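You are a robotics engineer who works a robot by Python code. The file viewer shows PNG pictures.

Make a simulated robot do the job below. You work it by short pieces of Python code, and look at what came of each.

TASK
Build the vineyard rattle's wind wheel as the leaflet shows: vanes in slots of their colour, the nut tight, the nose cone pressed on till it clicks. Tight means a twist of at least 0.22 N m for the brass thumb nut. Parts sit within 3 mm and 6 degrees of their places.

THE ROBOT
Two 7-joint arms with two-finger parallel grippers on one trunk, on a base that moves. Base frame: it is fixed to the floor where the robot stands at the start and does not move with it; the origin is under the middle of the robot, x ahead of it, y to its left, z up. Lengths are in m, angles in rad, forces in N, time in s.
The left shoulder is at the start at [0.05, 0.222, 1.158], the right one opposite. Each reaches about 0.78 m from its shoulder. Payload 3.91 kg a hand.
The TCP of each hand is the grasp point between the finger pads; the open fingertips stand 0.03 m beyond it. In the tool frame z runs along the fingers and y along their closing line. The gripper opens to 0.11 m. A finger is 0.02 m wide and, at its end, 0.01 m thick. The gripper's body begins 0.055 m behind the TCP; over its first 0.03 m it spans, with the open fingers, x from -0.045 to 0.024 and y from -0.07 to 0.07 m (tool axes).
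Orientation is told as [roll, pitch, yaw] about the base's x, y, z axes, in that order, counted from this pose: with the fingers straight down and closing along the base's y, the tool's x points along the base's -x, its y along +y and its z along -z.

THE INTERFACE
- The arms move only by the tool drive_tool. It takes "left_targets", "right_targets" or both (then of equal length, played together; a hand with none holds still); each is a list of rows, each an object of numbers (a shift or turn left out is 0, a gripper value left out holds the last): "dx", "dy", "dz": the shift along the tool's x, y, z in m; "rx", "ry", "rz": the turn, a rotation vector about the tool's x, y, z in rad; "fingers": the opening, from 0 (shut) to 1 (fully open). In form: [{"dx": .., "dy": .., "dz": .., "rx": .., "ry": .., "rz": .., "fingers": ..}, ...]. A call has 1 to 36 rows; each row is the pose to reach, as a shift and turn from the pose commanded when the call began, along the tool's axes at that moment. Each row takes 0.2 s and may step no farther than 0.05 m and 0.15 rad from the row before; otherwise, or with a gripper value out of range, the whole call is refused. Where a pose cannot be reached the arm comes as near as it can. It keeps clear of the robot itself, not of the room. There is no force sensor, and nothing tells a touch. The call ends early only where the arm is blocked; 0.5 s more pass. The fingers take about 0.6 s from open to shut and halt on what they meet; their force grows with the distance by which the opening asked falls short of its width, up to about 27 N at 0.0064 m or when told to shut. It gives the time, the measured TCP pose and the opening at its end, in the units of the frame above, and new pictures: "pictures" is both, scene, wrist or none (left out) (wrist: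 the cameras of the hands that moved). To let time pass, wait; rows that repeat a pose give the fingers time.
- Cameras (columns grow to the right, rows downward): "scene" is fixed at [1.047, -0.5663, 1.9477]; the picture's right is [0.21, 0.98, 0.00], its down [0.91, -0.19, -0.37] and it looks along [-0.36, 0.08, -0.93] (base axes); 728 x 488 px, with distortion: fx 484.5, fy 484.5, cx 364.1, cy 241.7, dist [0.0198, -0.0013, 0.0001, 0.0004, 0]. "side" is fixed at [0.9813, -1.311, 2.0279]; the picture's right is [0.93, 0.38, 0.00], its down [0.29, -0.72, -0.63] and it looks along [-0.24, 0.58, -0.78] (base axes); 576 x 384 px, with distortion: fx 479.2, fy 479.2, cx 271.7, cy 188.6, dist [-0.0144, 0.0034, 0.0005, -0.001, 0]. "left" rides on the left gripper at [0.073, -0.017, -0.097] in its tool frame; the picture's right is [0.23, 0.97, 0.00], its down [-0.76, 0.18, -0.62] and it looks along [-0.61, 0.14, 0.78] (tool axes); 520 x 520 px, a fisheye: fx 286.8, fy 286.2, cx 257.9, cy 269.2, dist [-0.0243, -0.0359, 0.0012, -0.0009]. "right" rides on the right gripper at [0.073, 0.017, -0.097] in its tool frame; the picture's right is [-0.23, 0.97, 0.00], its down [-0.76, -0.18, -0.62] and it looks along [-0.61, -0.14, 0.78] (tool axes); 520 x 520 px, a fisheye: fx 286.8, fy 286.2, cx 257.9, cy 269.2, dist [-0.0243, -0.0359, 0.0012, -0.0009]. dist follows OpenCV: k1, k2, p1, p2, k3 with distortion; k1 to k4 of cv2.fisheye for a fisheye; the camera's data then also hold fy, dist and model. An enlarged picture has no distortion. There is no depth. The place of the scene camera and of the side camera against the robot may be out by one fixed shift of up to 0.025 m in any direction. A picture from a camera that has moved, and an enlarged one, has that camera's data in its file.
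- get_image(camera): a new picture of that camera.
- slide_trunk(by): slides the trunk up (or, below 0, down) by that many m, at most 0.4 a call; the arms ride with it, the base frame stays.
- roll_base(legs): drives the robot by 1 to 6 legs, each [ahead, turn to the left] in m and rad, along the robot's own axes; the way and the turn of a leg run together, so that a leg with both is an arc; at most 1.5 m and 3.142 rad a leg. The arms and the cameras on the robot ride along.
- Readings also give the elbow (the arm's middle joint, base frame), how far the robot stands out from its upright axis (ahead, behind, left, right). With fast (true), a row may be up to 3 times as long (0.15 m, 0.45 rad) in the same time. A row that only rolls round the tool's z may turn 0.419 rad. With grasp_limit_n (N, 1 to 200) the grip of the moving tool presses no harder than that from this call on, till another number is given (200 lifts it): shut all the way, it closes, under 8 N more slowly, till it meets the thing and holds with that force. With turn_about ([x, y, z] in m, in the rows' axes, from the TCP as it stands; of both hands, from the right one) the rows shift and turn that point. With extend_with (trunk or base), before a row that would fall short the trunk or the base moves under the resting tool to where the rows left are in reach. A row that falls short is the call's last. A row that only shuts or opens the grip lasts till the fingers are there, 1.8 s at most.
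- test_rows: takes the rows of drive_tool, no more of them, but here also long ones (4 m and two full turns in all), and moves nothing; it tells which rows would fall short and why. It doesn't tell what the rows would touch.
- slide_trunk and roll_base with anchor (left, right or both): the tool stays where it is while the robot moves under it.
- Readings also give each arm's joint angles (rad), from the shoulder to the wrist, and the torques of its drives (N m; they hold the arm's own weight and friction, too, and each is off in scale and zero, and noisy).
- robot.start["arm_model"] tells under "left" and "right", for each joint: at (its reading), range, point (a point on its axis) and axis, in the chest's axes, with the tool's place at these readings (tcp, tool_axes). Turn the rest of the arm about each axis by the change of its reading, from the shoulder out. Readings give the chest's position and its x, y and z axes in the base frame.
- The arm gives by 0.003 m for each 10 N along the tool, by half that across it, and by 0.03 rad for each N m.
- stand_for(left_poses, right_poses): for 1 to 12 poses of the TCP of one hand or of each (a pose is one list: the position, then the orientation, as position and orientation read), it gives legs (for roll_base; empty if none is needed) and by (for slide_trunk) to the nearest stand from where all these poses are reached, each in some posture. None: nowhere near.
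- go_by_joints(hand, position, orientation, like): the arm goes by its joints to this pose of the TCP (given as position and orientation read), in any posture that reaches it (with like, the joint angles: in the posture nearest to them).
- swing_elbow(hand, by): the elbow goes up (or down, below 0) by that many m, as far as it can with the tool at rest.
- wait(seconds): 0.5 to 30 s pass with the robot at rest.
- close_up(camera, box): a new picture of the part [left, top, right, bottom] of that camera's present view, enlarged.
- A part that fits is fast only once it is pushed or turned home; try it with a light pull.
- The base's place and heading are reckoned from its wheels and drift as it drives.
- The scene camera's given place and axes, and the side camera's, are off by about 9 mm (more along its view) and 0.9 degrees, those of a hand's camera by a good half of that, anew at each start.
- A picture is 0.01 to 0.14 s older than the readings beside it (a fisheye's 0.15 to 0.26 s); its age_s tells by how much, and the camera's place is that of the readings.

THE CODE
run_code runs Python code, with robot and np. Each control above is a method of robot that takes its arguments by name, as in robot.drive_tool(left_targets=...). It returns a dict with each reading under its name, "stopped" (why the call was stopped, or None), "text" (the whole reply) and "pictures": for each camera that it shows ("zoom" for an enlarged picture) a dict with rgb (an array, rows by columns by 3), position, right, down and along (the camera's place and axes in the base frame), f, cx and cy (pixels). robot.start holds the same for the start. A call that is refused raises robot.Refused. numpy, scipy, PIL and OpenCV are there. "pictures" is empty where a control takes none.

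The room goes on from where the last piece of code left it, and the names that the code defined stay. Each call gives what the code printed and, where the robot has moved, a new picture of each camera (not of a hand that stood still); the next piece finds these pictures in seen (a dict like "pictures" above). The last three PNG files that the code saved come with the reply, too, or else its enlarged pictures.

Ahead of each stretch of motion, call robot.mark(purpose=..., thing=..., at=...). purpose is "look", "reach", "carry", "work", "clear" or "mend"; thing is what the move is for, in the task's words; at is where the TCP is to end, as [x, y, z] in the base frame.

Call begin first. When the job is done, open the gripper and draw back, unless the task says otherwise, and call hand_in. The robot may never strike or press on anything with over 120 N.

Request:
begin()

```text
The code runs in /workdir/runs/start0.
time: 0.0
left_position: [0.3946, -0.0805, 1.1506]
left_orientation: [0.001, 0.0, 0.001]
left_opening: 0.1101
left_joint angles: [2.007, -0.033, -1.506, 1.279, -1.162, 1.737, -1.782]
left_joint torques: [11.93, 2.58, 5.07, -2.33, 0.0, 0.03, 0.08]
left_elbow: [0.3151, 0.19, 1.2859]
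right_position: [0.2691, -0.3001, 1.0805]
right_orientation: [0.001, 0.001, -0.001]
right_opening: 0.11
right_joint angles: [-0.166, 1.775, 0.572, 2.365, -1.138, 1.698, -2.243]
right_joint torques: [4.27, 7.12, 4.47, -2.14, 0.04, 0.01, -0.03]
right_elbow: [0.0793, -0.5133, 1.2264]
trunk travel left (down, up): [-0.4, 0.082]
robot x, y, heading: [-0.002, -0.0, -0.001]
stands out: [0.441, 0.293, 0.293, 0.58]
chest position: [-0.0001, -0.0008, 1.1581]
chest axes: [[1.0, 0.0, 0.0], [0.0, 1.0, 0.0], [0.0, 0.0, 1.0]]
at 0 s; pictures: scene, right, left, side
```

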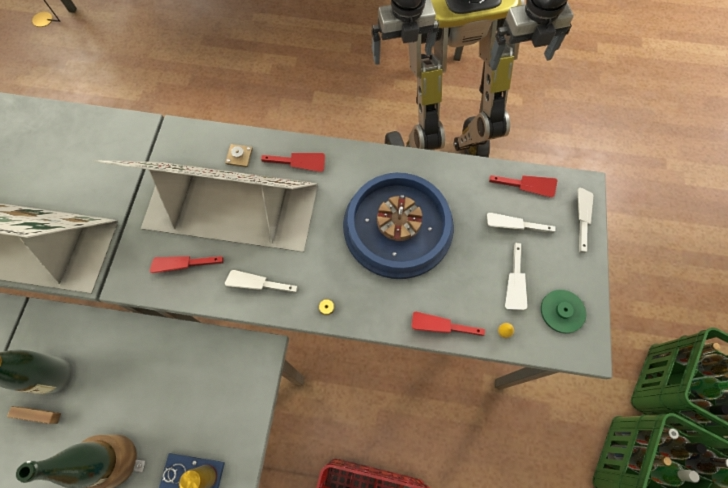

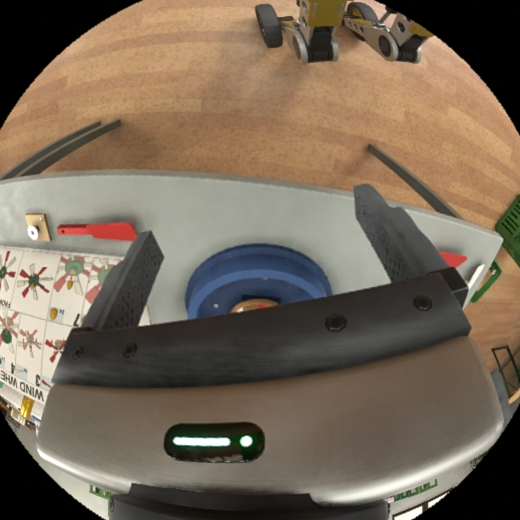

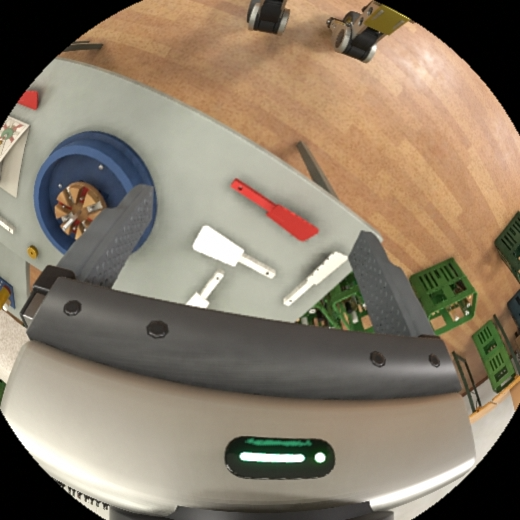

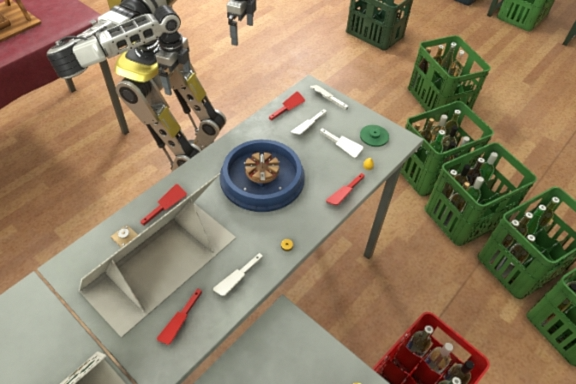

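```python
import json
print(robot.start.keys())
print(json.dumps(robot.start['arm_model'],default=str))
for k,v in robot.start['pictures'].items():
    print(k,{a:(b if a!='rgb' else b.shape) for a,b in v.items()})
r=robot.close_up(camera='right',box=[0,230,160,420])
r=robot.close_up(camera='scene',box=[335,165,465,285])
r=robot.close_up(camera='scene',box=[470,160,620,350])
```

```text
dict_keys(['stopped', 'text', 'time', 'left_position', 'left_orientation', 'left_opening', 'left_joint angles', 'left_joint torques', 'left_elbow', 'right_position', 'right_orientation', 'right_opening', 'right_joint angles', 'right_joint torques', 'right_elbow', 'trunk travel left (down, up)', 'robot x, y, heading', 'stands out', 'chest position', 'chest axes', 'pictures', 'arm_model'])
{"left": {"at": [2.00765, -0.03264, -1.50639, 1.27863, -1.16187, 1.73608, -1.78163], "range": [[-1.15192, 2.96706], [-0.40143, 2.56563], [-2.56563, 2.56563], [0.03491, 2.51327], [-2.86234, 2.86234], [-2.00713, 2.00713], [-3.00197, 3.00197]], "point": [[0.05, 0.1578, 0.0], [0.05, 0.2222, 0.0], [0.1308, 0.2193, 0.0378], [0.3184, 0.1926, 0.1268], [0.3551, 0.1088, 0.1498], [0.3955, -0.0801, 0.182], [0.3955, -0.0801, 0.127]], "axis": [[0.0, -1.0, 0.0], [-0.4232, 0.0, 0.9061], [-0.9056, 0.0326, -0.4229], [0.4204, -0.0644, -0.9051], [-0.2066, 0.9645, -0.1645], [0.9778, 0.2094, 0.0], [0.0, 0.0, 1.0]], "slides": [false, false, false, false, false, false, false], "tcp": [0.3955, -0.0801, -0.008], "tool_axes": [[-1.0, -0.0002, 0.0], [-0.0002, 1.0, 0.0], [0.0, 0.0, -1.0]]}, "right": {"at": [-0.16511, 1.77587, 0.57282, 2.36527, -1.13848, 1.69768, -2.24205], "range": [[-1.15192, 2.96706], [-0.40143, 2.56563], [-2.56563, 2.56563], [0.03491, 2.51327], [-2.86234, 2.86234], [-2.00713, 2.00713], [-3.00197, 3.00197]], "point":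 [[0.05, -0.1578, 0.0], [0.05, -0.2222, 0.0], [0.053, -0.3096, 0.0179], [0.0783, -0.5114, 0.0675], [0.1488, -0.452, 0.0875], [0.2698, -0.3001, 0.1123], [0.2698, -0.3001, 0.0573]], "axis": [[0.0, -1.0, 0.0], [-0.9864, 0.0, 0.1644], [0.0335, -0.9791, 0.2008], [-0.3994, 0.1711, 0.9007], [0.618, 0.7759, 0.1266], [-0.7822, 0.6231, -0.0001], [0.0002, 0.0001, -1.0]], "slides": [false, false, false, false, false, false, false], "tcp": [0.2699, -0.3001, -0.0777], "tool_axes": [[-1.0, 0.0014, -0.0002], [0.0014, 1.0, 0.0001], [0.0002, 0.0001, -1.0]]}}
scene {'position': array([ 1.047 , -0.5663,  1.9477]), 'right': array([0.2097, 0.9778, 0.    ]), 'down': array([ 0.9085, -0.1948, -0.3698]), 'along': array([-0.3616,  0.0775, -0.9291]), 'f': 484.5, 'cx': 364.1, 'cy': 241.7, 'fy': 484.5, 'dist': array([ 0.0198, -0.0013,  0.0001,  0.0004,  0.    ]), 'model': 'radial', 'age_s': 0.028, 'rgb': (488, 728, 3)}
right {'position': array([ 0.1972, -0.283 ,  1.1772]), 'right': array([2.291e-01, 9.734e-01, 9.000e-04]), 'down': array([ 0.761 , -0.1797,  0.6234]), 'along': array([ 0.6069, -0.1421, -0.782 ]), 'f': 286.8, 'cx': 257.9, 'cy': 269.2, 'fy': 286.2, 'dist': array([-0.0243, -0.0359,  0.0012, -0.0009]), 'model': 'fisheye', 'age_s': 0.223, 'rgb': (520, 520, 3)}
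left {'position': array([ 0.322 , -0.0961,  1.248 ]), 'right': array([-2.282e-01,  9.736e-01, -5.000e-04]), 'down': array([0.7613, 0.1787, 0.6233]), 'along': array([ 0.607 ,  0.1419, -0.782 ]), 'f': 286.8, 'cx': 257.9, 'cy': 269.2, 'fy': 286.2, 'dist': array([-0.0243, -0.0359,  0.0012, -0.0009]), 'model': 'fisheye', 'age_s': 0.197, 'rgb': (520, 520, 3)}
side {'position': array([ 0.9813, -1.311 ,  2.0279]), 'right': array([0.9262, 0.377 , 0.    ]), 'down': array([ 0.294 , -0.7221, -0.6263]), 'along': array([-0.2361,  0.58  , -0.7796]), 'f': 479.2, 'cx': 271.7, 'cy': 188.6, 'fy': 479.2, 'dist': array([-0.0144,  0.0034,  0.0005, -0.001 ,  0.    ]), 'model': 'radial', 'age_s': 0.035, 'rgb': (384, 576, 3)}
at 0 s; pictures: 002_zoom.png, 003_zoom.png, 004_zoom.png
```

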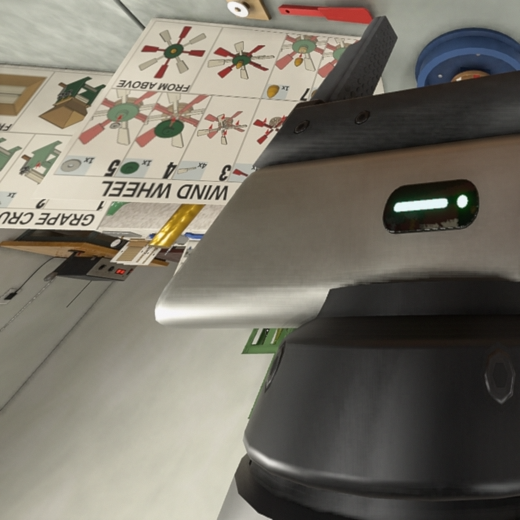

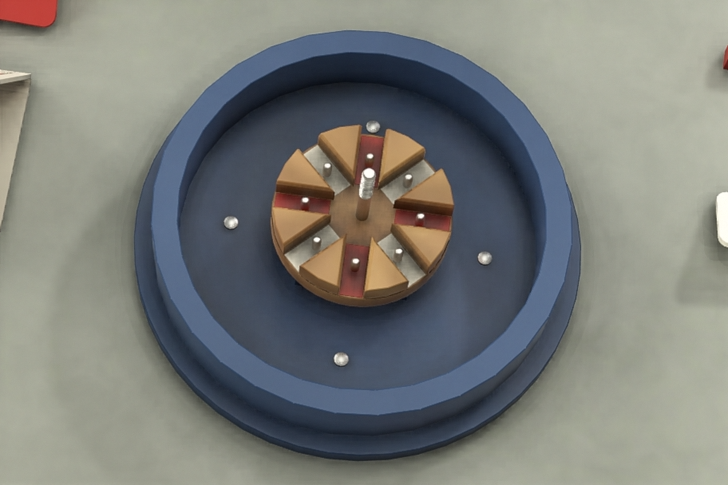

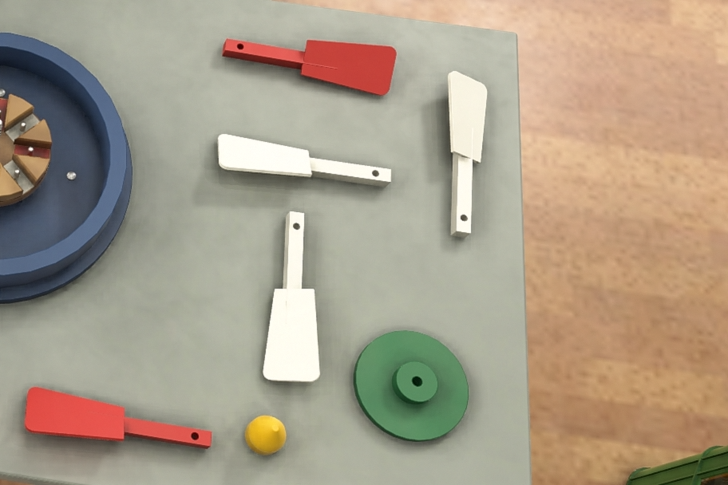

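```python
from PIL import Image
import cv2
def save(im,name,rot=0,scale=1):
    a=im if isinstance(im,np.ndarray) else im['rgb']
    a=np.rot90(a,rot)
    if scale!=1: a=cv2.resize(np.ascontiguousarray(a),None,fx=scale,fy=scale,interpolation=cv2.INTER_CUBIC)
    Image.fromarray(np.ascontiguousarray(a)).save(name)
r=robot.close_up(camera='right',box=[0,250,80,330]); save(r['pictures']['zoom'],'a.png',2,2)
print({a:(b if a!='rgb' else b.shape) for a,b in r['pictures']['zoom'].items()})
r=robot.close_up(camera='right',box=[50,250,130,330]); save(r['pictures']['zoom'],'b.png',2,2)
r=robot.close_up(camera='right',box=[0,310,80,390]); save(r['pictures']['zoom'],'c.png',2,2)
```

```text
{'position': array([ 0.1972, -0.283 ,  1.1772]), 'right': array([2.291e-01, 9.734e-01, 9.000e-04]), 'down': array([ 0.761 , -0.1797,  0.6234]), 'along': array([ 0.6069, -0.1421, -0.782 ]), 'f': 725.7, 'cx': 1049.9, 'cy': 173.5, 'age_s': 0.223, 'rgb': (520, 520, 3)}
at 0 s; pictures: a.png, b.png, c.png
```

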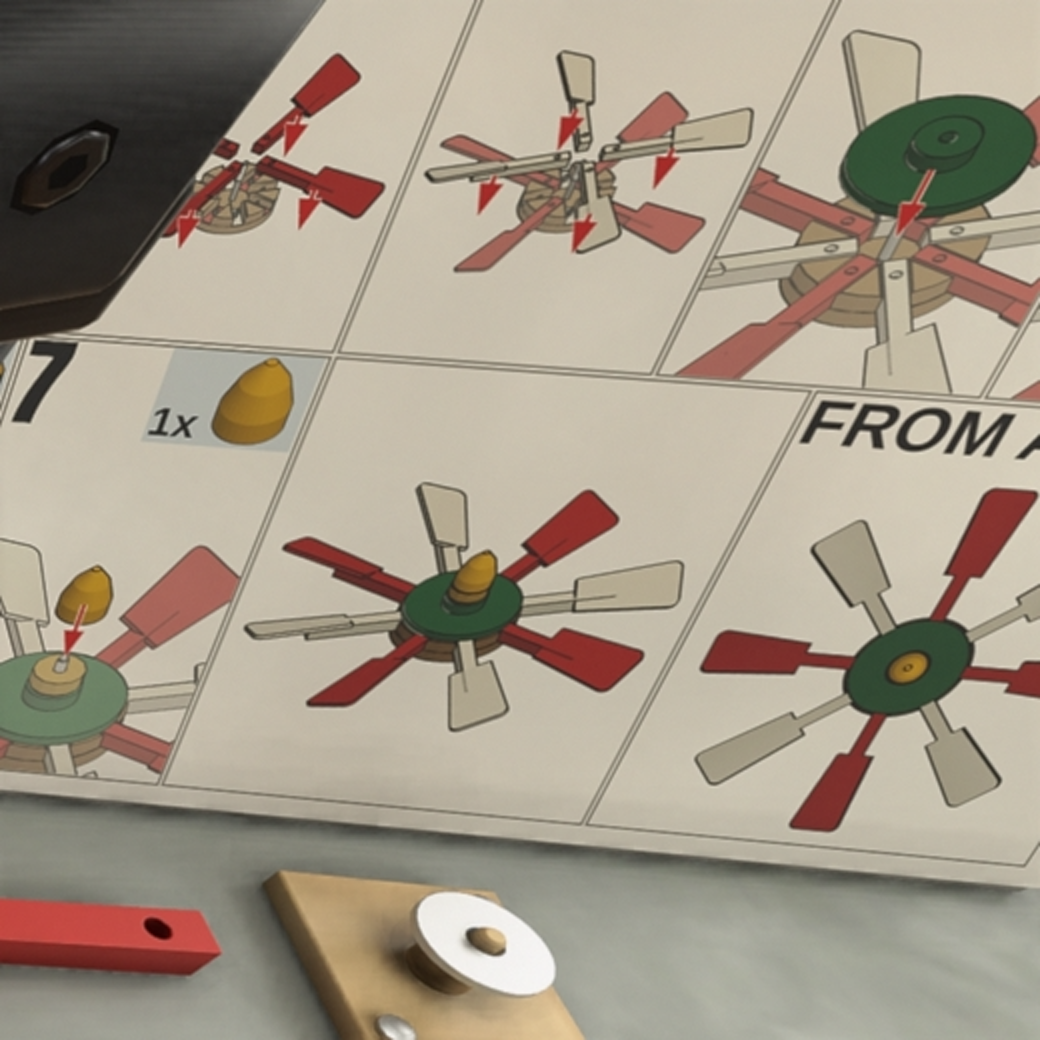

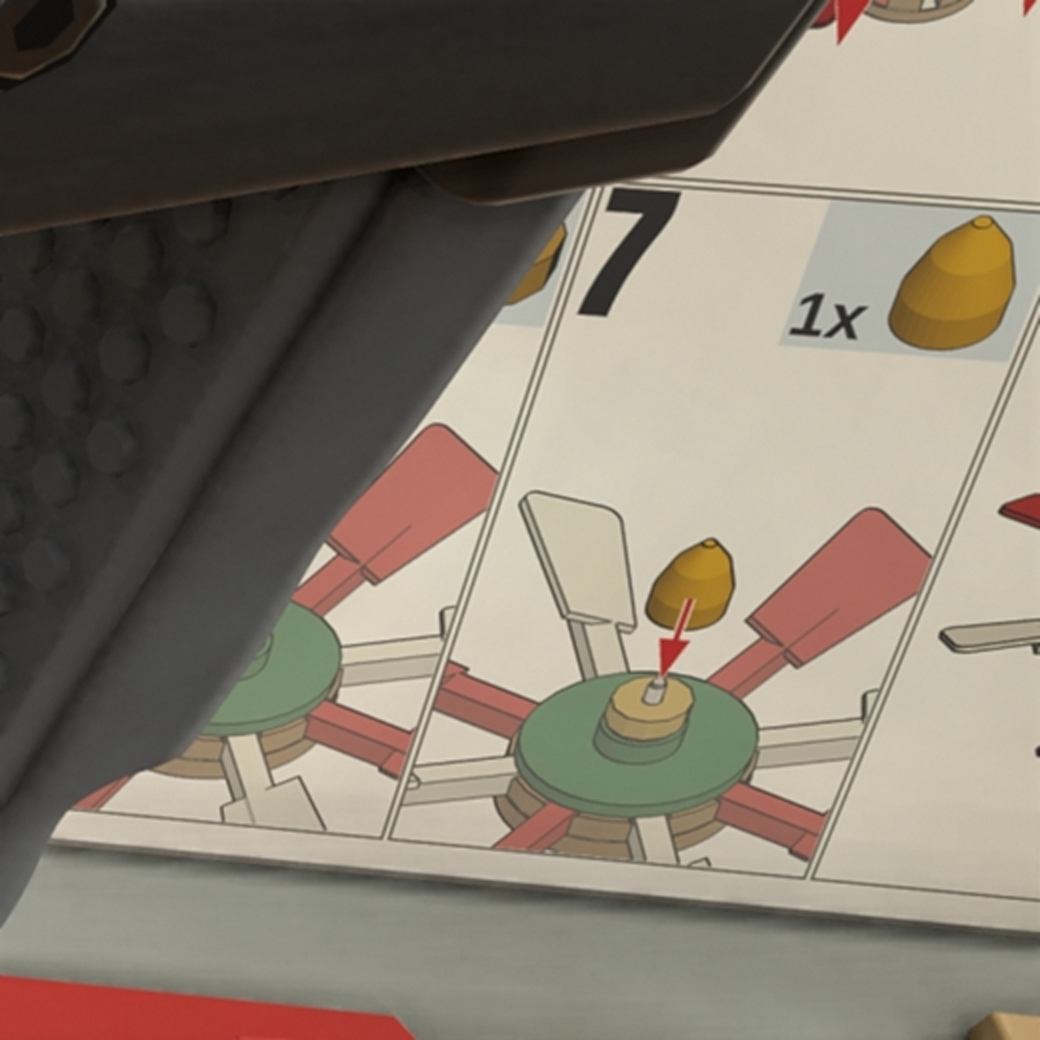

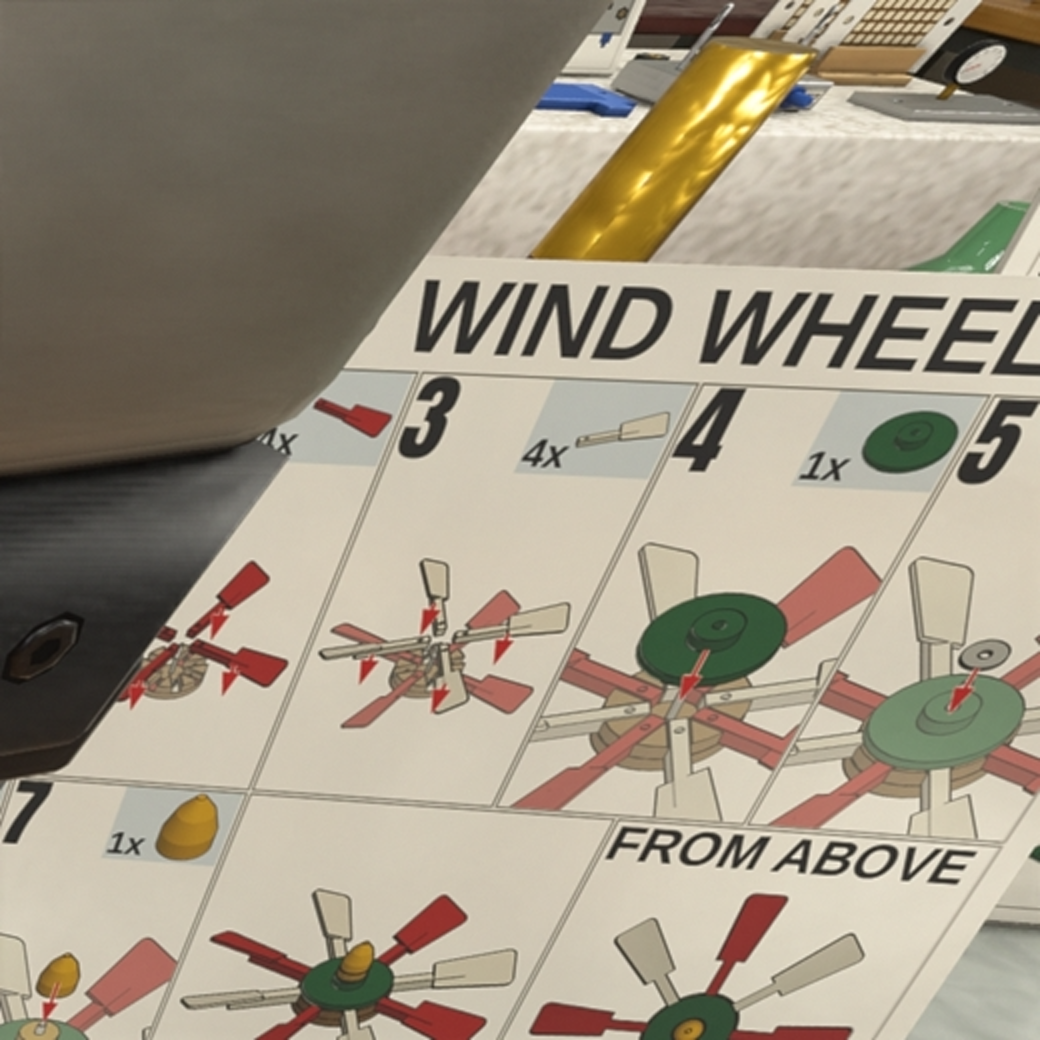

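```python
r=robot.close_up(camera='scene',box=[215,120,335,200])
r=robot.close_up(camera='scene',box=[140,220,350,340])
r=robot.close_up(camera='side',box=[95,170,205,260])
```

```text
at 0 s; pictures: 008_zoom.png, 009_zoom.png, 010_zoom.png
```

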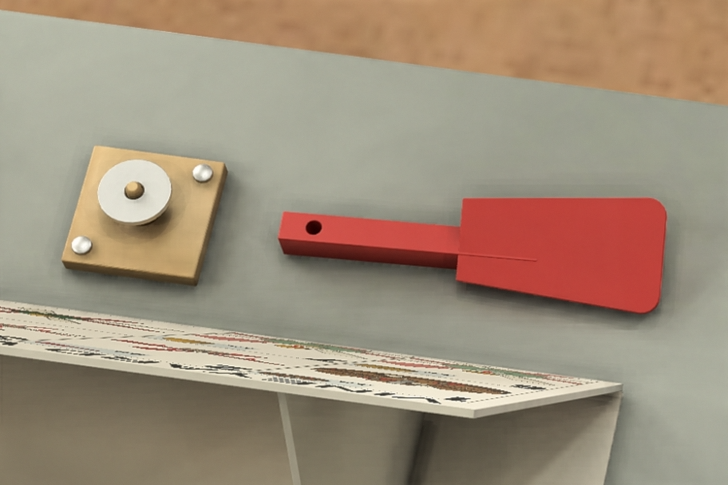

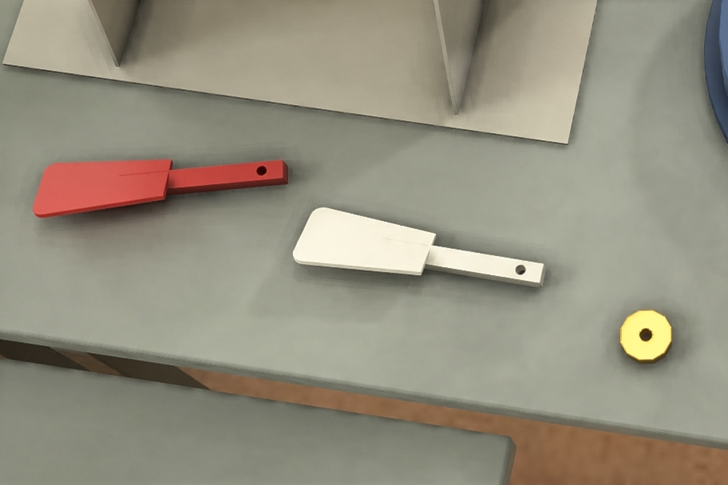

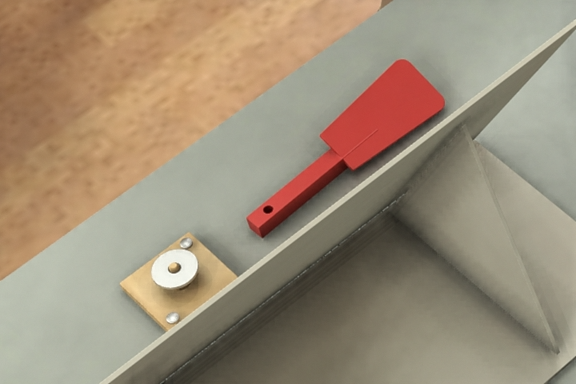

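```python
from scipy.spatial.transform import Rotation as Rot
from scipy.optimize import least_squares
np.set_printoptions(precision=4,suppress=True,linewidth=160)
def camR(c):
    M=np.array([c['right'],c['down'],c['along']]).T
    U,_,Vt=np.linalg.svd(M); return U@Vt
def ray_c(c,uv):
    uv=np.array(uv,float).reshape(-1,1,2)
    K=np.array([[c['f'],0,c['cx']],[0,c.get('fy',c['f']),c['cy']],[0,0,1]])
    if c.get('model')=='fisheye': n=cv2.fisheye.undistortPoints(uv,K,np.array(c['dist'],float))
    elif c.get('model')=='radial': n=cv2.undistortPoints(uv,K,np.array(c['dist'],float))
    else: n=(uv-[c['cx'],c['cy']])/c['f']
    n=n.reshape(-1,2); d=np.c_[n,np.ones(len(n))]; return d/np.linalg.norm(d,axis=1)[:,None]
def ray(c,uv): return ray_c(c,uv)@camR(c).T
def proj_c(c,Pc):
    Pc=np.atleast_2d(Pc)
    K=np.array([[c['f'],0,c['cx']],[0,c.get('fy',c['f']),c['cy']],[0,0,1]])
    if c.get('model')=='fisheye':
        r=np.hypot(Pc[:,0],Pc[:,1]); th=np.arctan2(r,Pc[:,2]); k=c['dist']
        td=th*(1+k[0]*th**2+k[1]*th**4+k[2]*th**6+k[3]*th**8)
        s=td/np.maximum(r,1e-12)
        return np.c_[K[0,0]*Pc[:,0]*s+K[0,2],K[1,1]*Pc[:,1]*s+K[1,2]]
    if c.get('model')=='radial':
        return cv2.projectPoints(Pc.astype(float),np.zeros(3),np.zeros(3),K,np.array(c['dist'],float))[0].reshape(-1,2)
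    return Pc[:,:2]/Pc[:,2:]*c['f']+[c['cx'],c['cy']]
def proj(c,P): return proj_c(c,(np.atleast_2d(P)-c['position'])@camR(c))
def onz(c,uv,z):
    d=ray(c,uv); t=(z-c['position'][2])/d[:,2]; return c['position']+d*t[:,None]
def tri(obs):
    A=np.zeros((3,3));b=np.zeros(3)
    for c,uv in obs:
        d=ray(c,uv)[0]; M=np.eye(3)-np.outer(d,d); A+=M; b+=M@c['position']
    P=np.linalg.solve(A,b)
    return P,[float(np.round(np.linalg.norm(np.cross(P-c['position'],ray(c,uv)[0])),4)) for c,uv in obs]
S=robot.start['pictures']
print('hub',tri([(S['scene'],(400,210)),(S['side'],(262,159))]))
print('nut',tri([(S['scene'],(326.5,306.5)),(S['side'],(287,244))]))
print('washer',tri([(S['scene'],(237,151)),(S['side'],(123,232.5))]))
print('washer',tri([(S['scene'],(237,151)),(S['right'],(33,233))]))
print('disc',tri([(S['scene'],(565.5,309.5)),(S['side'],(375,133))]))
print('nut',tri([(S['scene'],(326.5,306.5)),(S['left'],(32,252))]))
print('corner',tri([(S['scene'],(606,173)),(S['side'],(310,76))]))
print('corner',tri([(S['scene'],(606,173)),(S['left'],(385,238))]))
print('corner',tri([(S['scene'],(606,173)),(S['right'],(503,236))]))
print('corner',tri([(S['scene'],(612,377)),(S['side'],(424,140))]))
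Z={}
def zoom(cam,box,key=None):
    r=robot.close_up(camera=cam,box=[int(round(b)) for b in box]); z=r['pictures']['zoom']; z['cam']=cam
    if key: Z[key]=z
    return z
zoom('left',[45,175,115,245],'L0hub'); zoom('side',[232,146,292,186],'sidehub'); zoom('scene',[355,187,445,247],'schub');
```

```text
hub (array([ 0.5731, -0.3776,  0.9039]), [0.0057, 0.0057])
nut (array([ 0.7448, -0.5937,  0.8232]), [0.0073, 0.0073])
washer (array([ 0.283 , -0.7495,  0.8384]), [0.0065, 0.0065])
washer (array([ 0.2869, -0.7478,  0.8223]), [0.0071, 0.0071])
disc (array([ 0.8693, -0.0433,  0.8237]), [0.0078, 0.0078])
nut (array([ 0.7481, -0.5919,  0.7957]), [0.0042, 0.0042])
corner (array([0.5324, 0.2164, 0.7877]), [0.0042, 0.0042])
corner (array([0.5383, 0.2144, 0.7923]), [0.0024, 0.0024])
corner (array([0.5372, 0.2134, 0.7837]), [0.0034, 0.0034])
corner (array([1.0373, 0.0112, 0.8037]), [0.0062, 0.0062])
at 0 s; pictures: 011_zoom.png, 012_zoom.png, 013_zoom.png
```

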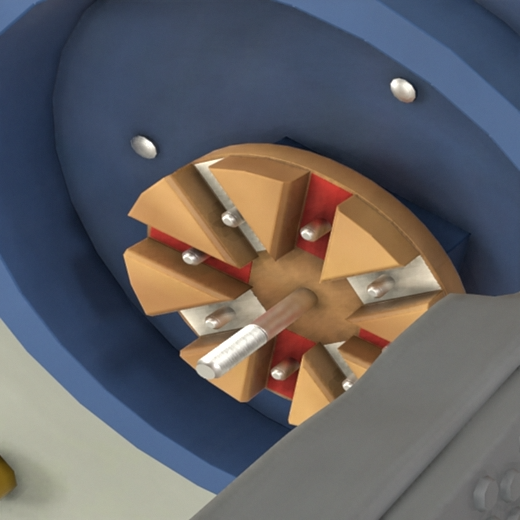

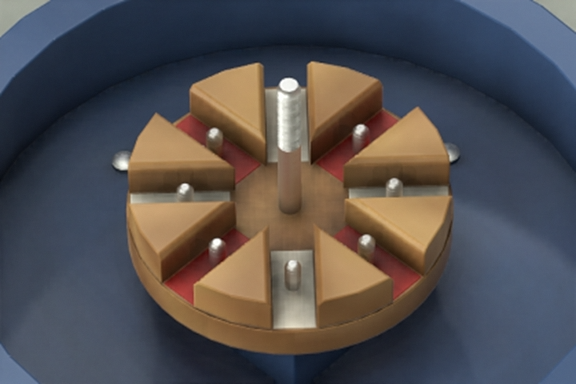

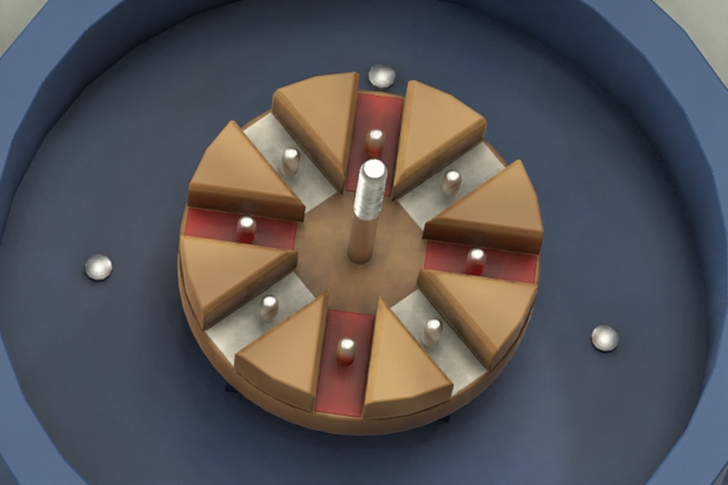

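```python
def zs(cam,cx,cy,w,key):
    H,W=S[cam]['rgb'].shape[:2]; h=w*H/W
    x0=min(max(cx-w/2,0),W-w); y0=min(max(cy-h/2,0),H-h)
    return zoom(cam,[x0,y0,x0+w,y0+h],key)
def grid(keys,name,cols=2):
    ims=[Z[k]['rgb'].copy() for k in keys]
    h=max(i.shape[0] for i in ims); w=max(i.shape[1] for i in ims)
    rows=(len(ims)+cols-1)//cols
    G=np.zeros((rows*h,cols*w,3),np.uint8)
    for n,i in enumerate(ims):
        cv2.putText(i,keys[n],(5,18),0,0.6,(255,0,255),2)
        G[n//cols*h:n//cols*h+i.shape[0],n%cols*w:n%cols*w+i.shape[1]]=i
    save(G,name)
sc={'R1':(293,160),'R2':(523,184),'R3':(447,324),'R4':(186,263),'W1':(520,223),'W2':(585,219),'W3':(517,277),'W4':(260,282)}
sd={'R1':(163,205),'R2':(287,105),'R3':(345,190),'R4':(180,316),'W1':(308,122),'W2':(329,96),'W3':(342,142),'W4':(238,274)}
for k in sc:
    zs('scene',*sc[k],114,'sc'+k); zs('side',*sd[k],90,'sd'+k)
grid(['scR1','scR2','scR3','scR4'],'a.png'); grid(['scW1','scW2','scW3','scW4'],'b.png'); grid(['sdR1','sdR2','sdR3','sdR4','sdW1','sdW2','sdW3','sdW4'],'c.png',3)
```

```text
at 0 s; pictures: a.png, b.png, c.png
```

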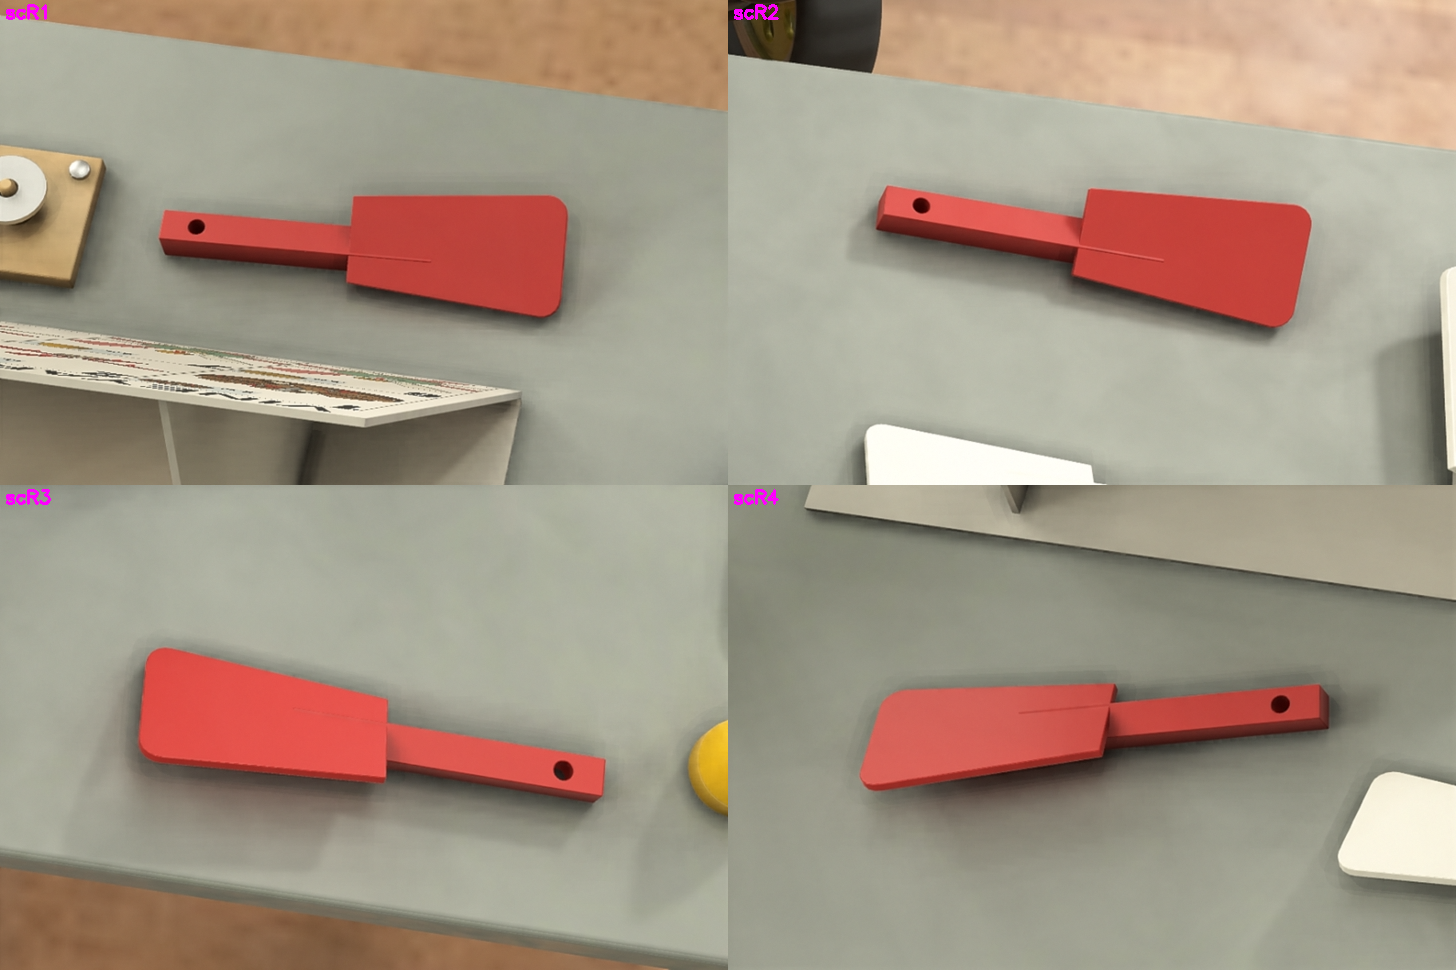

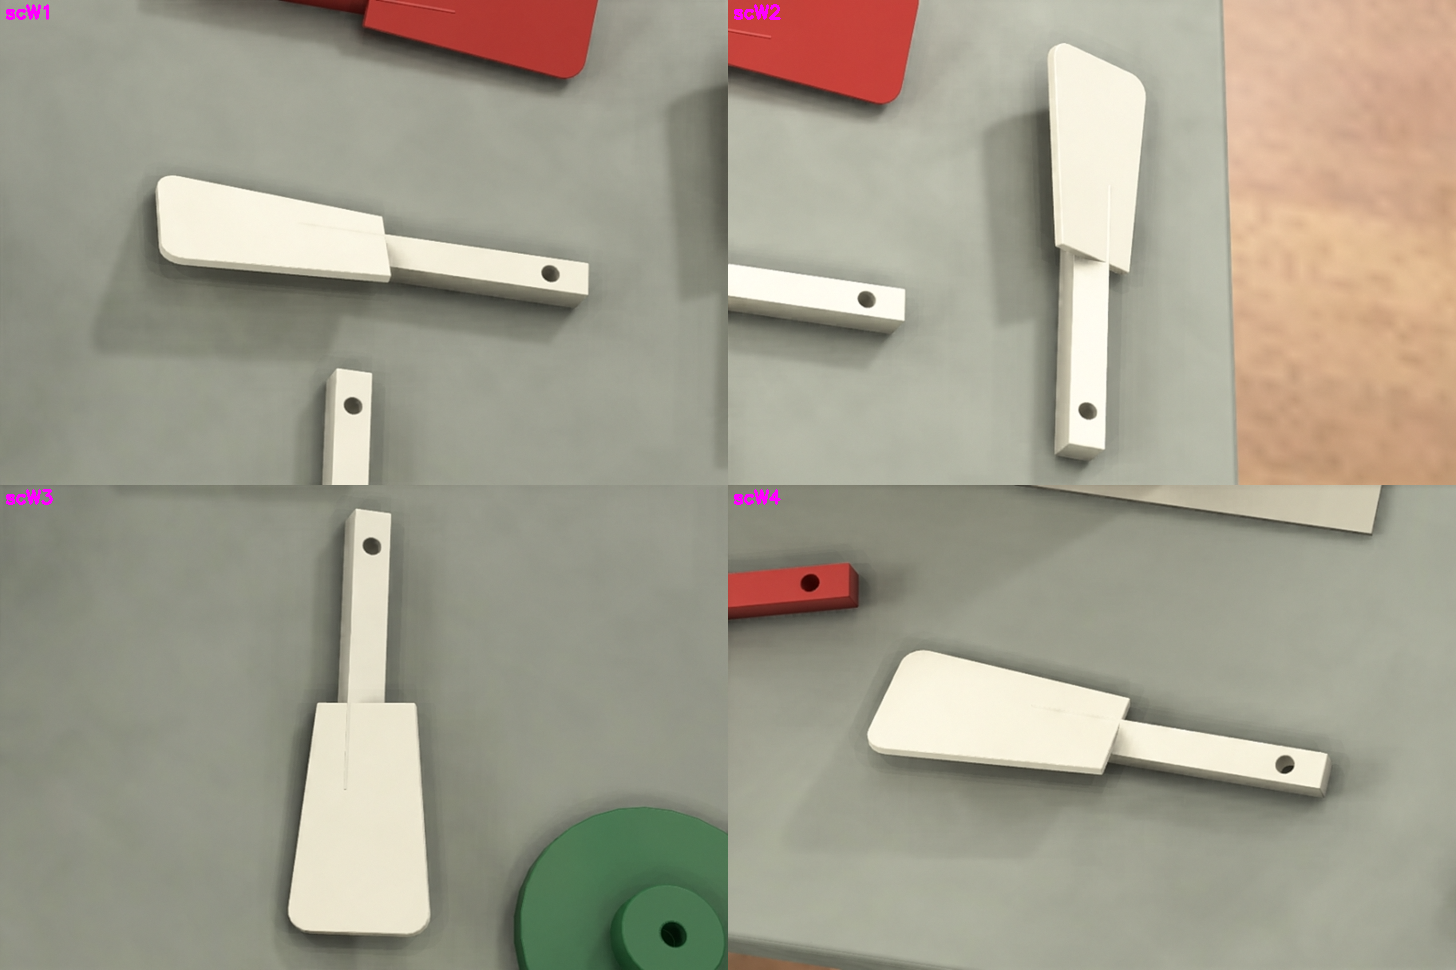

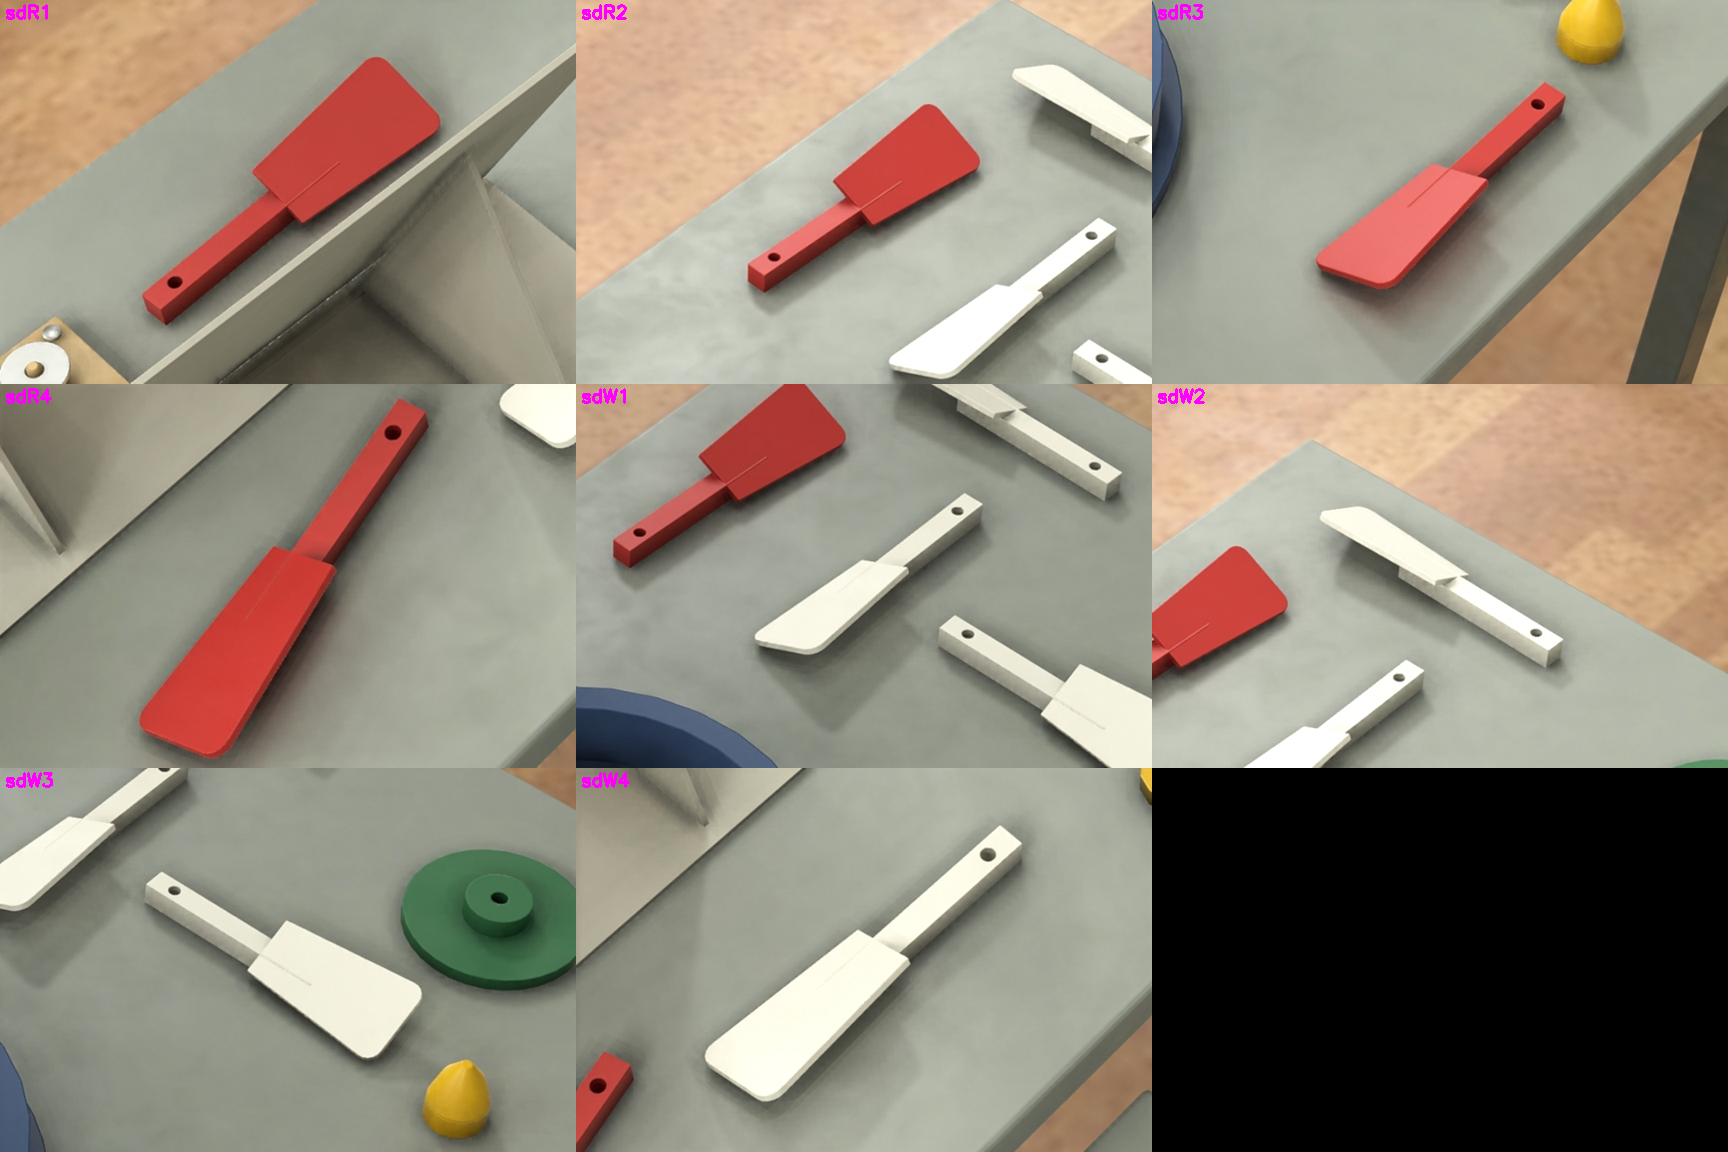

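```python
zs('left',272,210,100,'L0R2'); zs('left',235,255,100,'L0W1'); zs('left',315,275,90,'L0W2'); zs('left',40,240,80,'L0nut')
zs('right',95,230,90,'R0R1'); zs('right',45,228,60,'R0wash'); zs('right',258,290,110,'R0dish'); zs('left',370,245,60,'L0corner'); zs('right',480,255,70,'R0corner')
grid(['L0R2','L0W1','L0W2','L0nut','R0R1','R0wash','R0dish','L0corner','R0corner'],'a.png',3)
zs('scene',326,306,114,'scnut'); zs('scene',238,155,114,'scwash'); zs('scene',540,318,114,'scdisc'); zs('scene',400,40,114,'scRH')
grid(['scnut','scwash','scdisc','scRH'],'b.png',2)
zs('side',287,244,90,'sdnut'); zs('side',124,236,90,'sdwash'); zs('side',378,148,90,'sddisc'); zs('side',262,178,96,'sddish');zs('side',238,25,90,'sdLH'); zs('side',172,70,90,'sdRH')
grid(['sdnut','sdwash','sddisc','sddish','sdLH','sdRH'],'c.png',3)
```

```text
at 0 s; pictures: a.png, b.png, c.png
```

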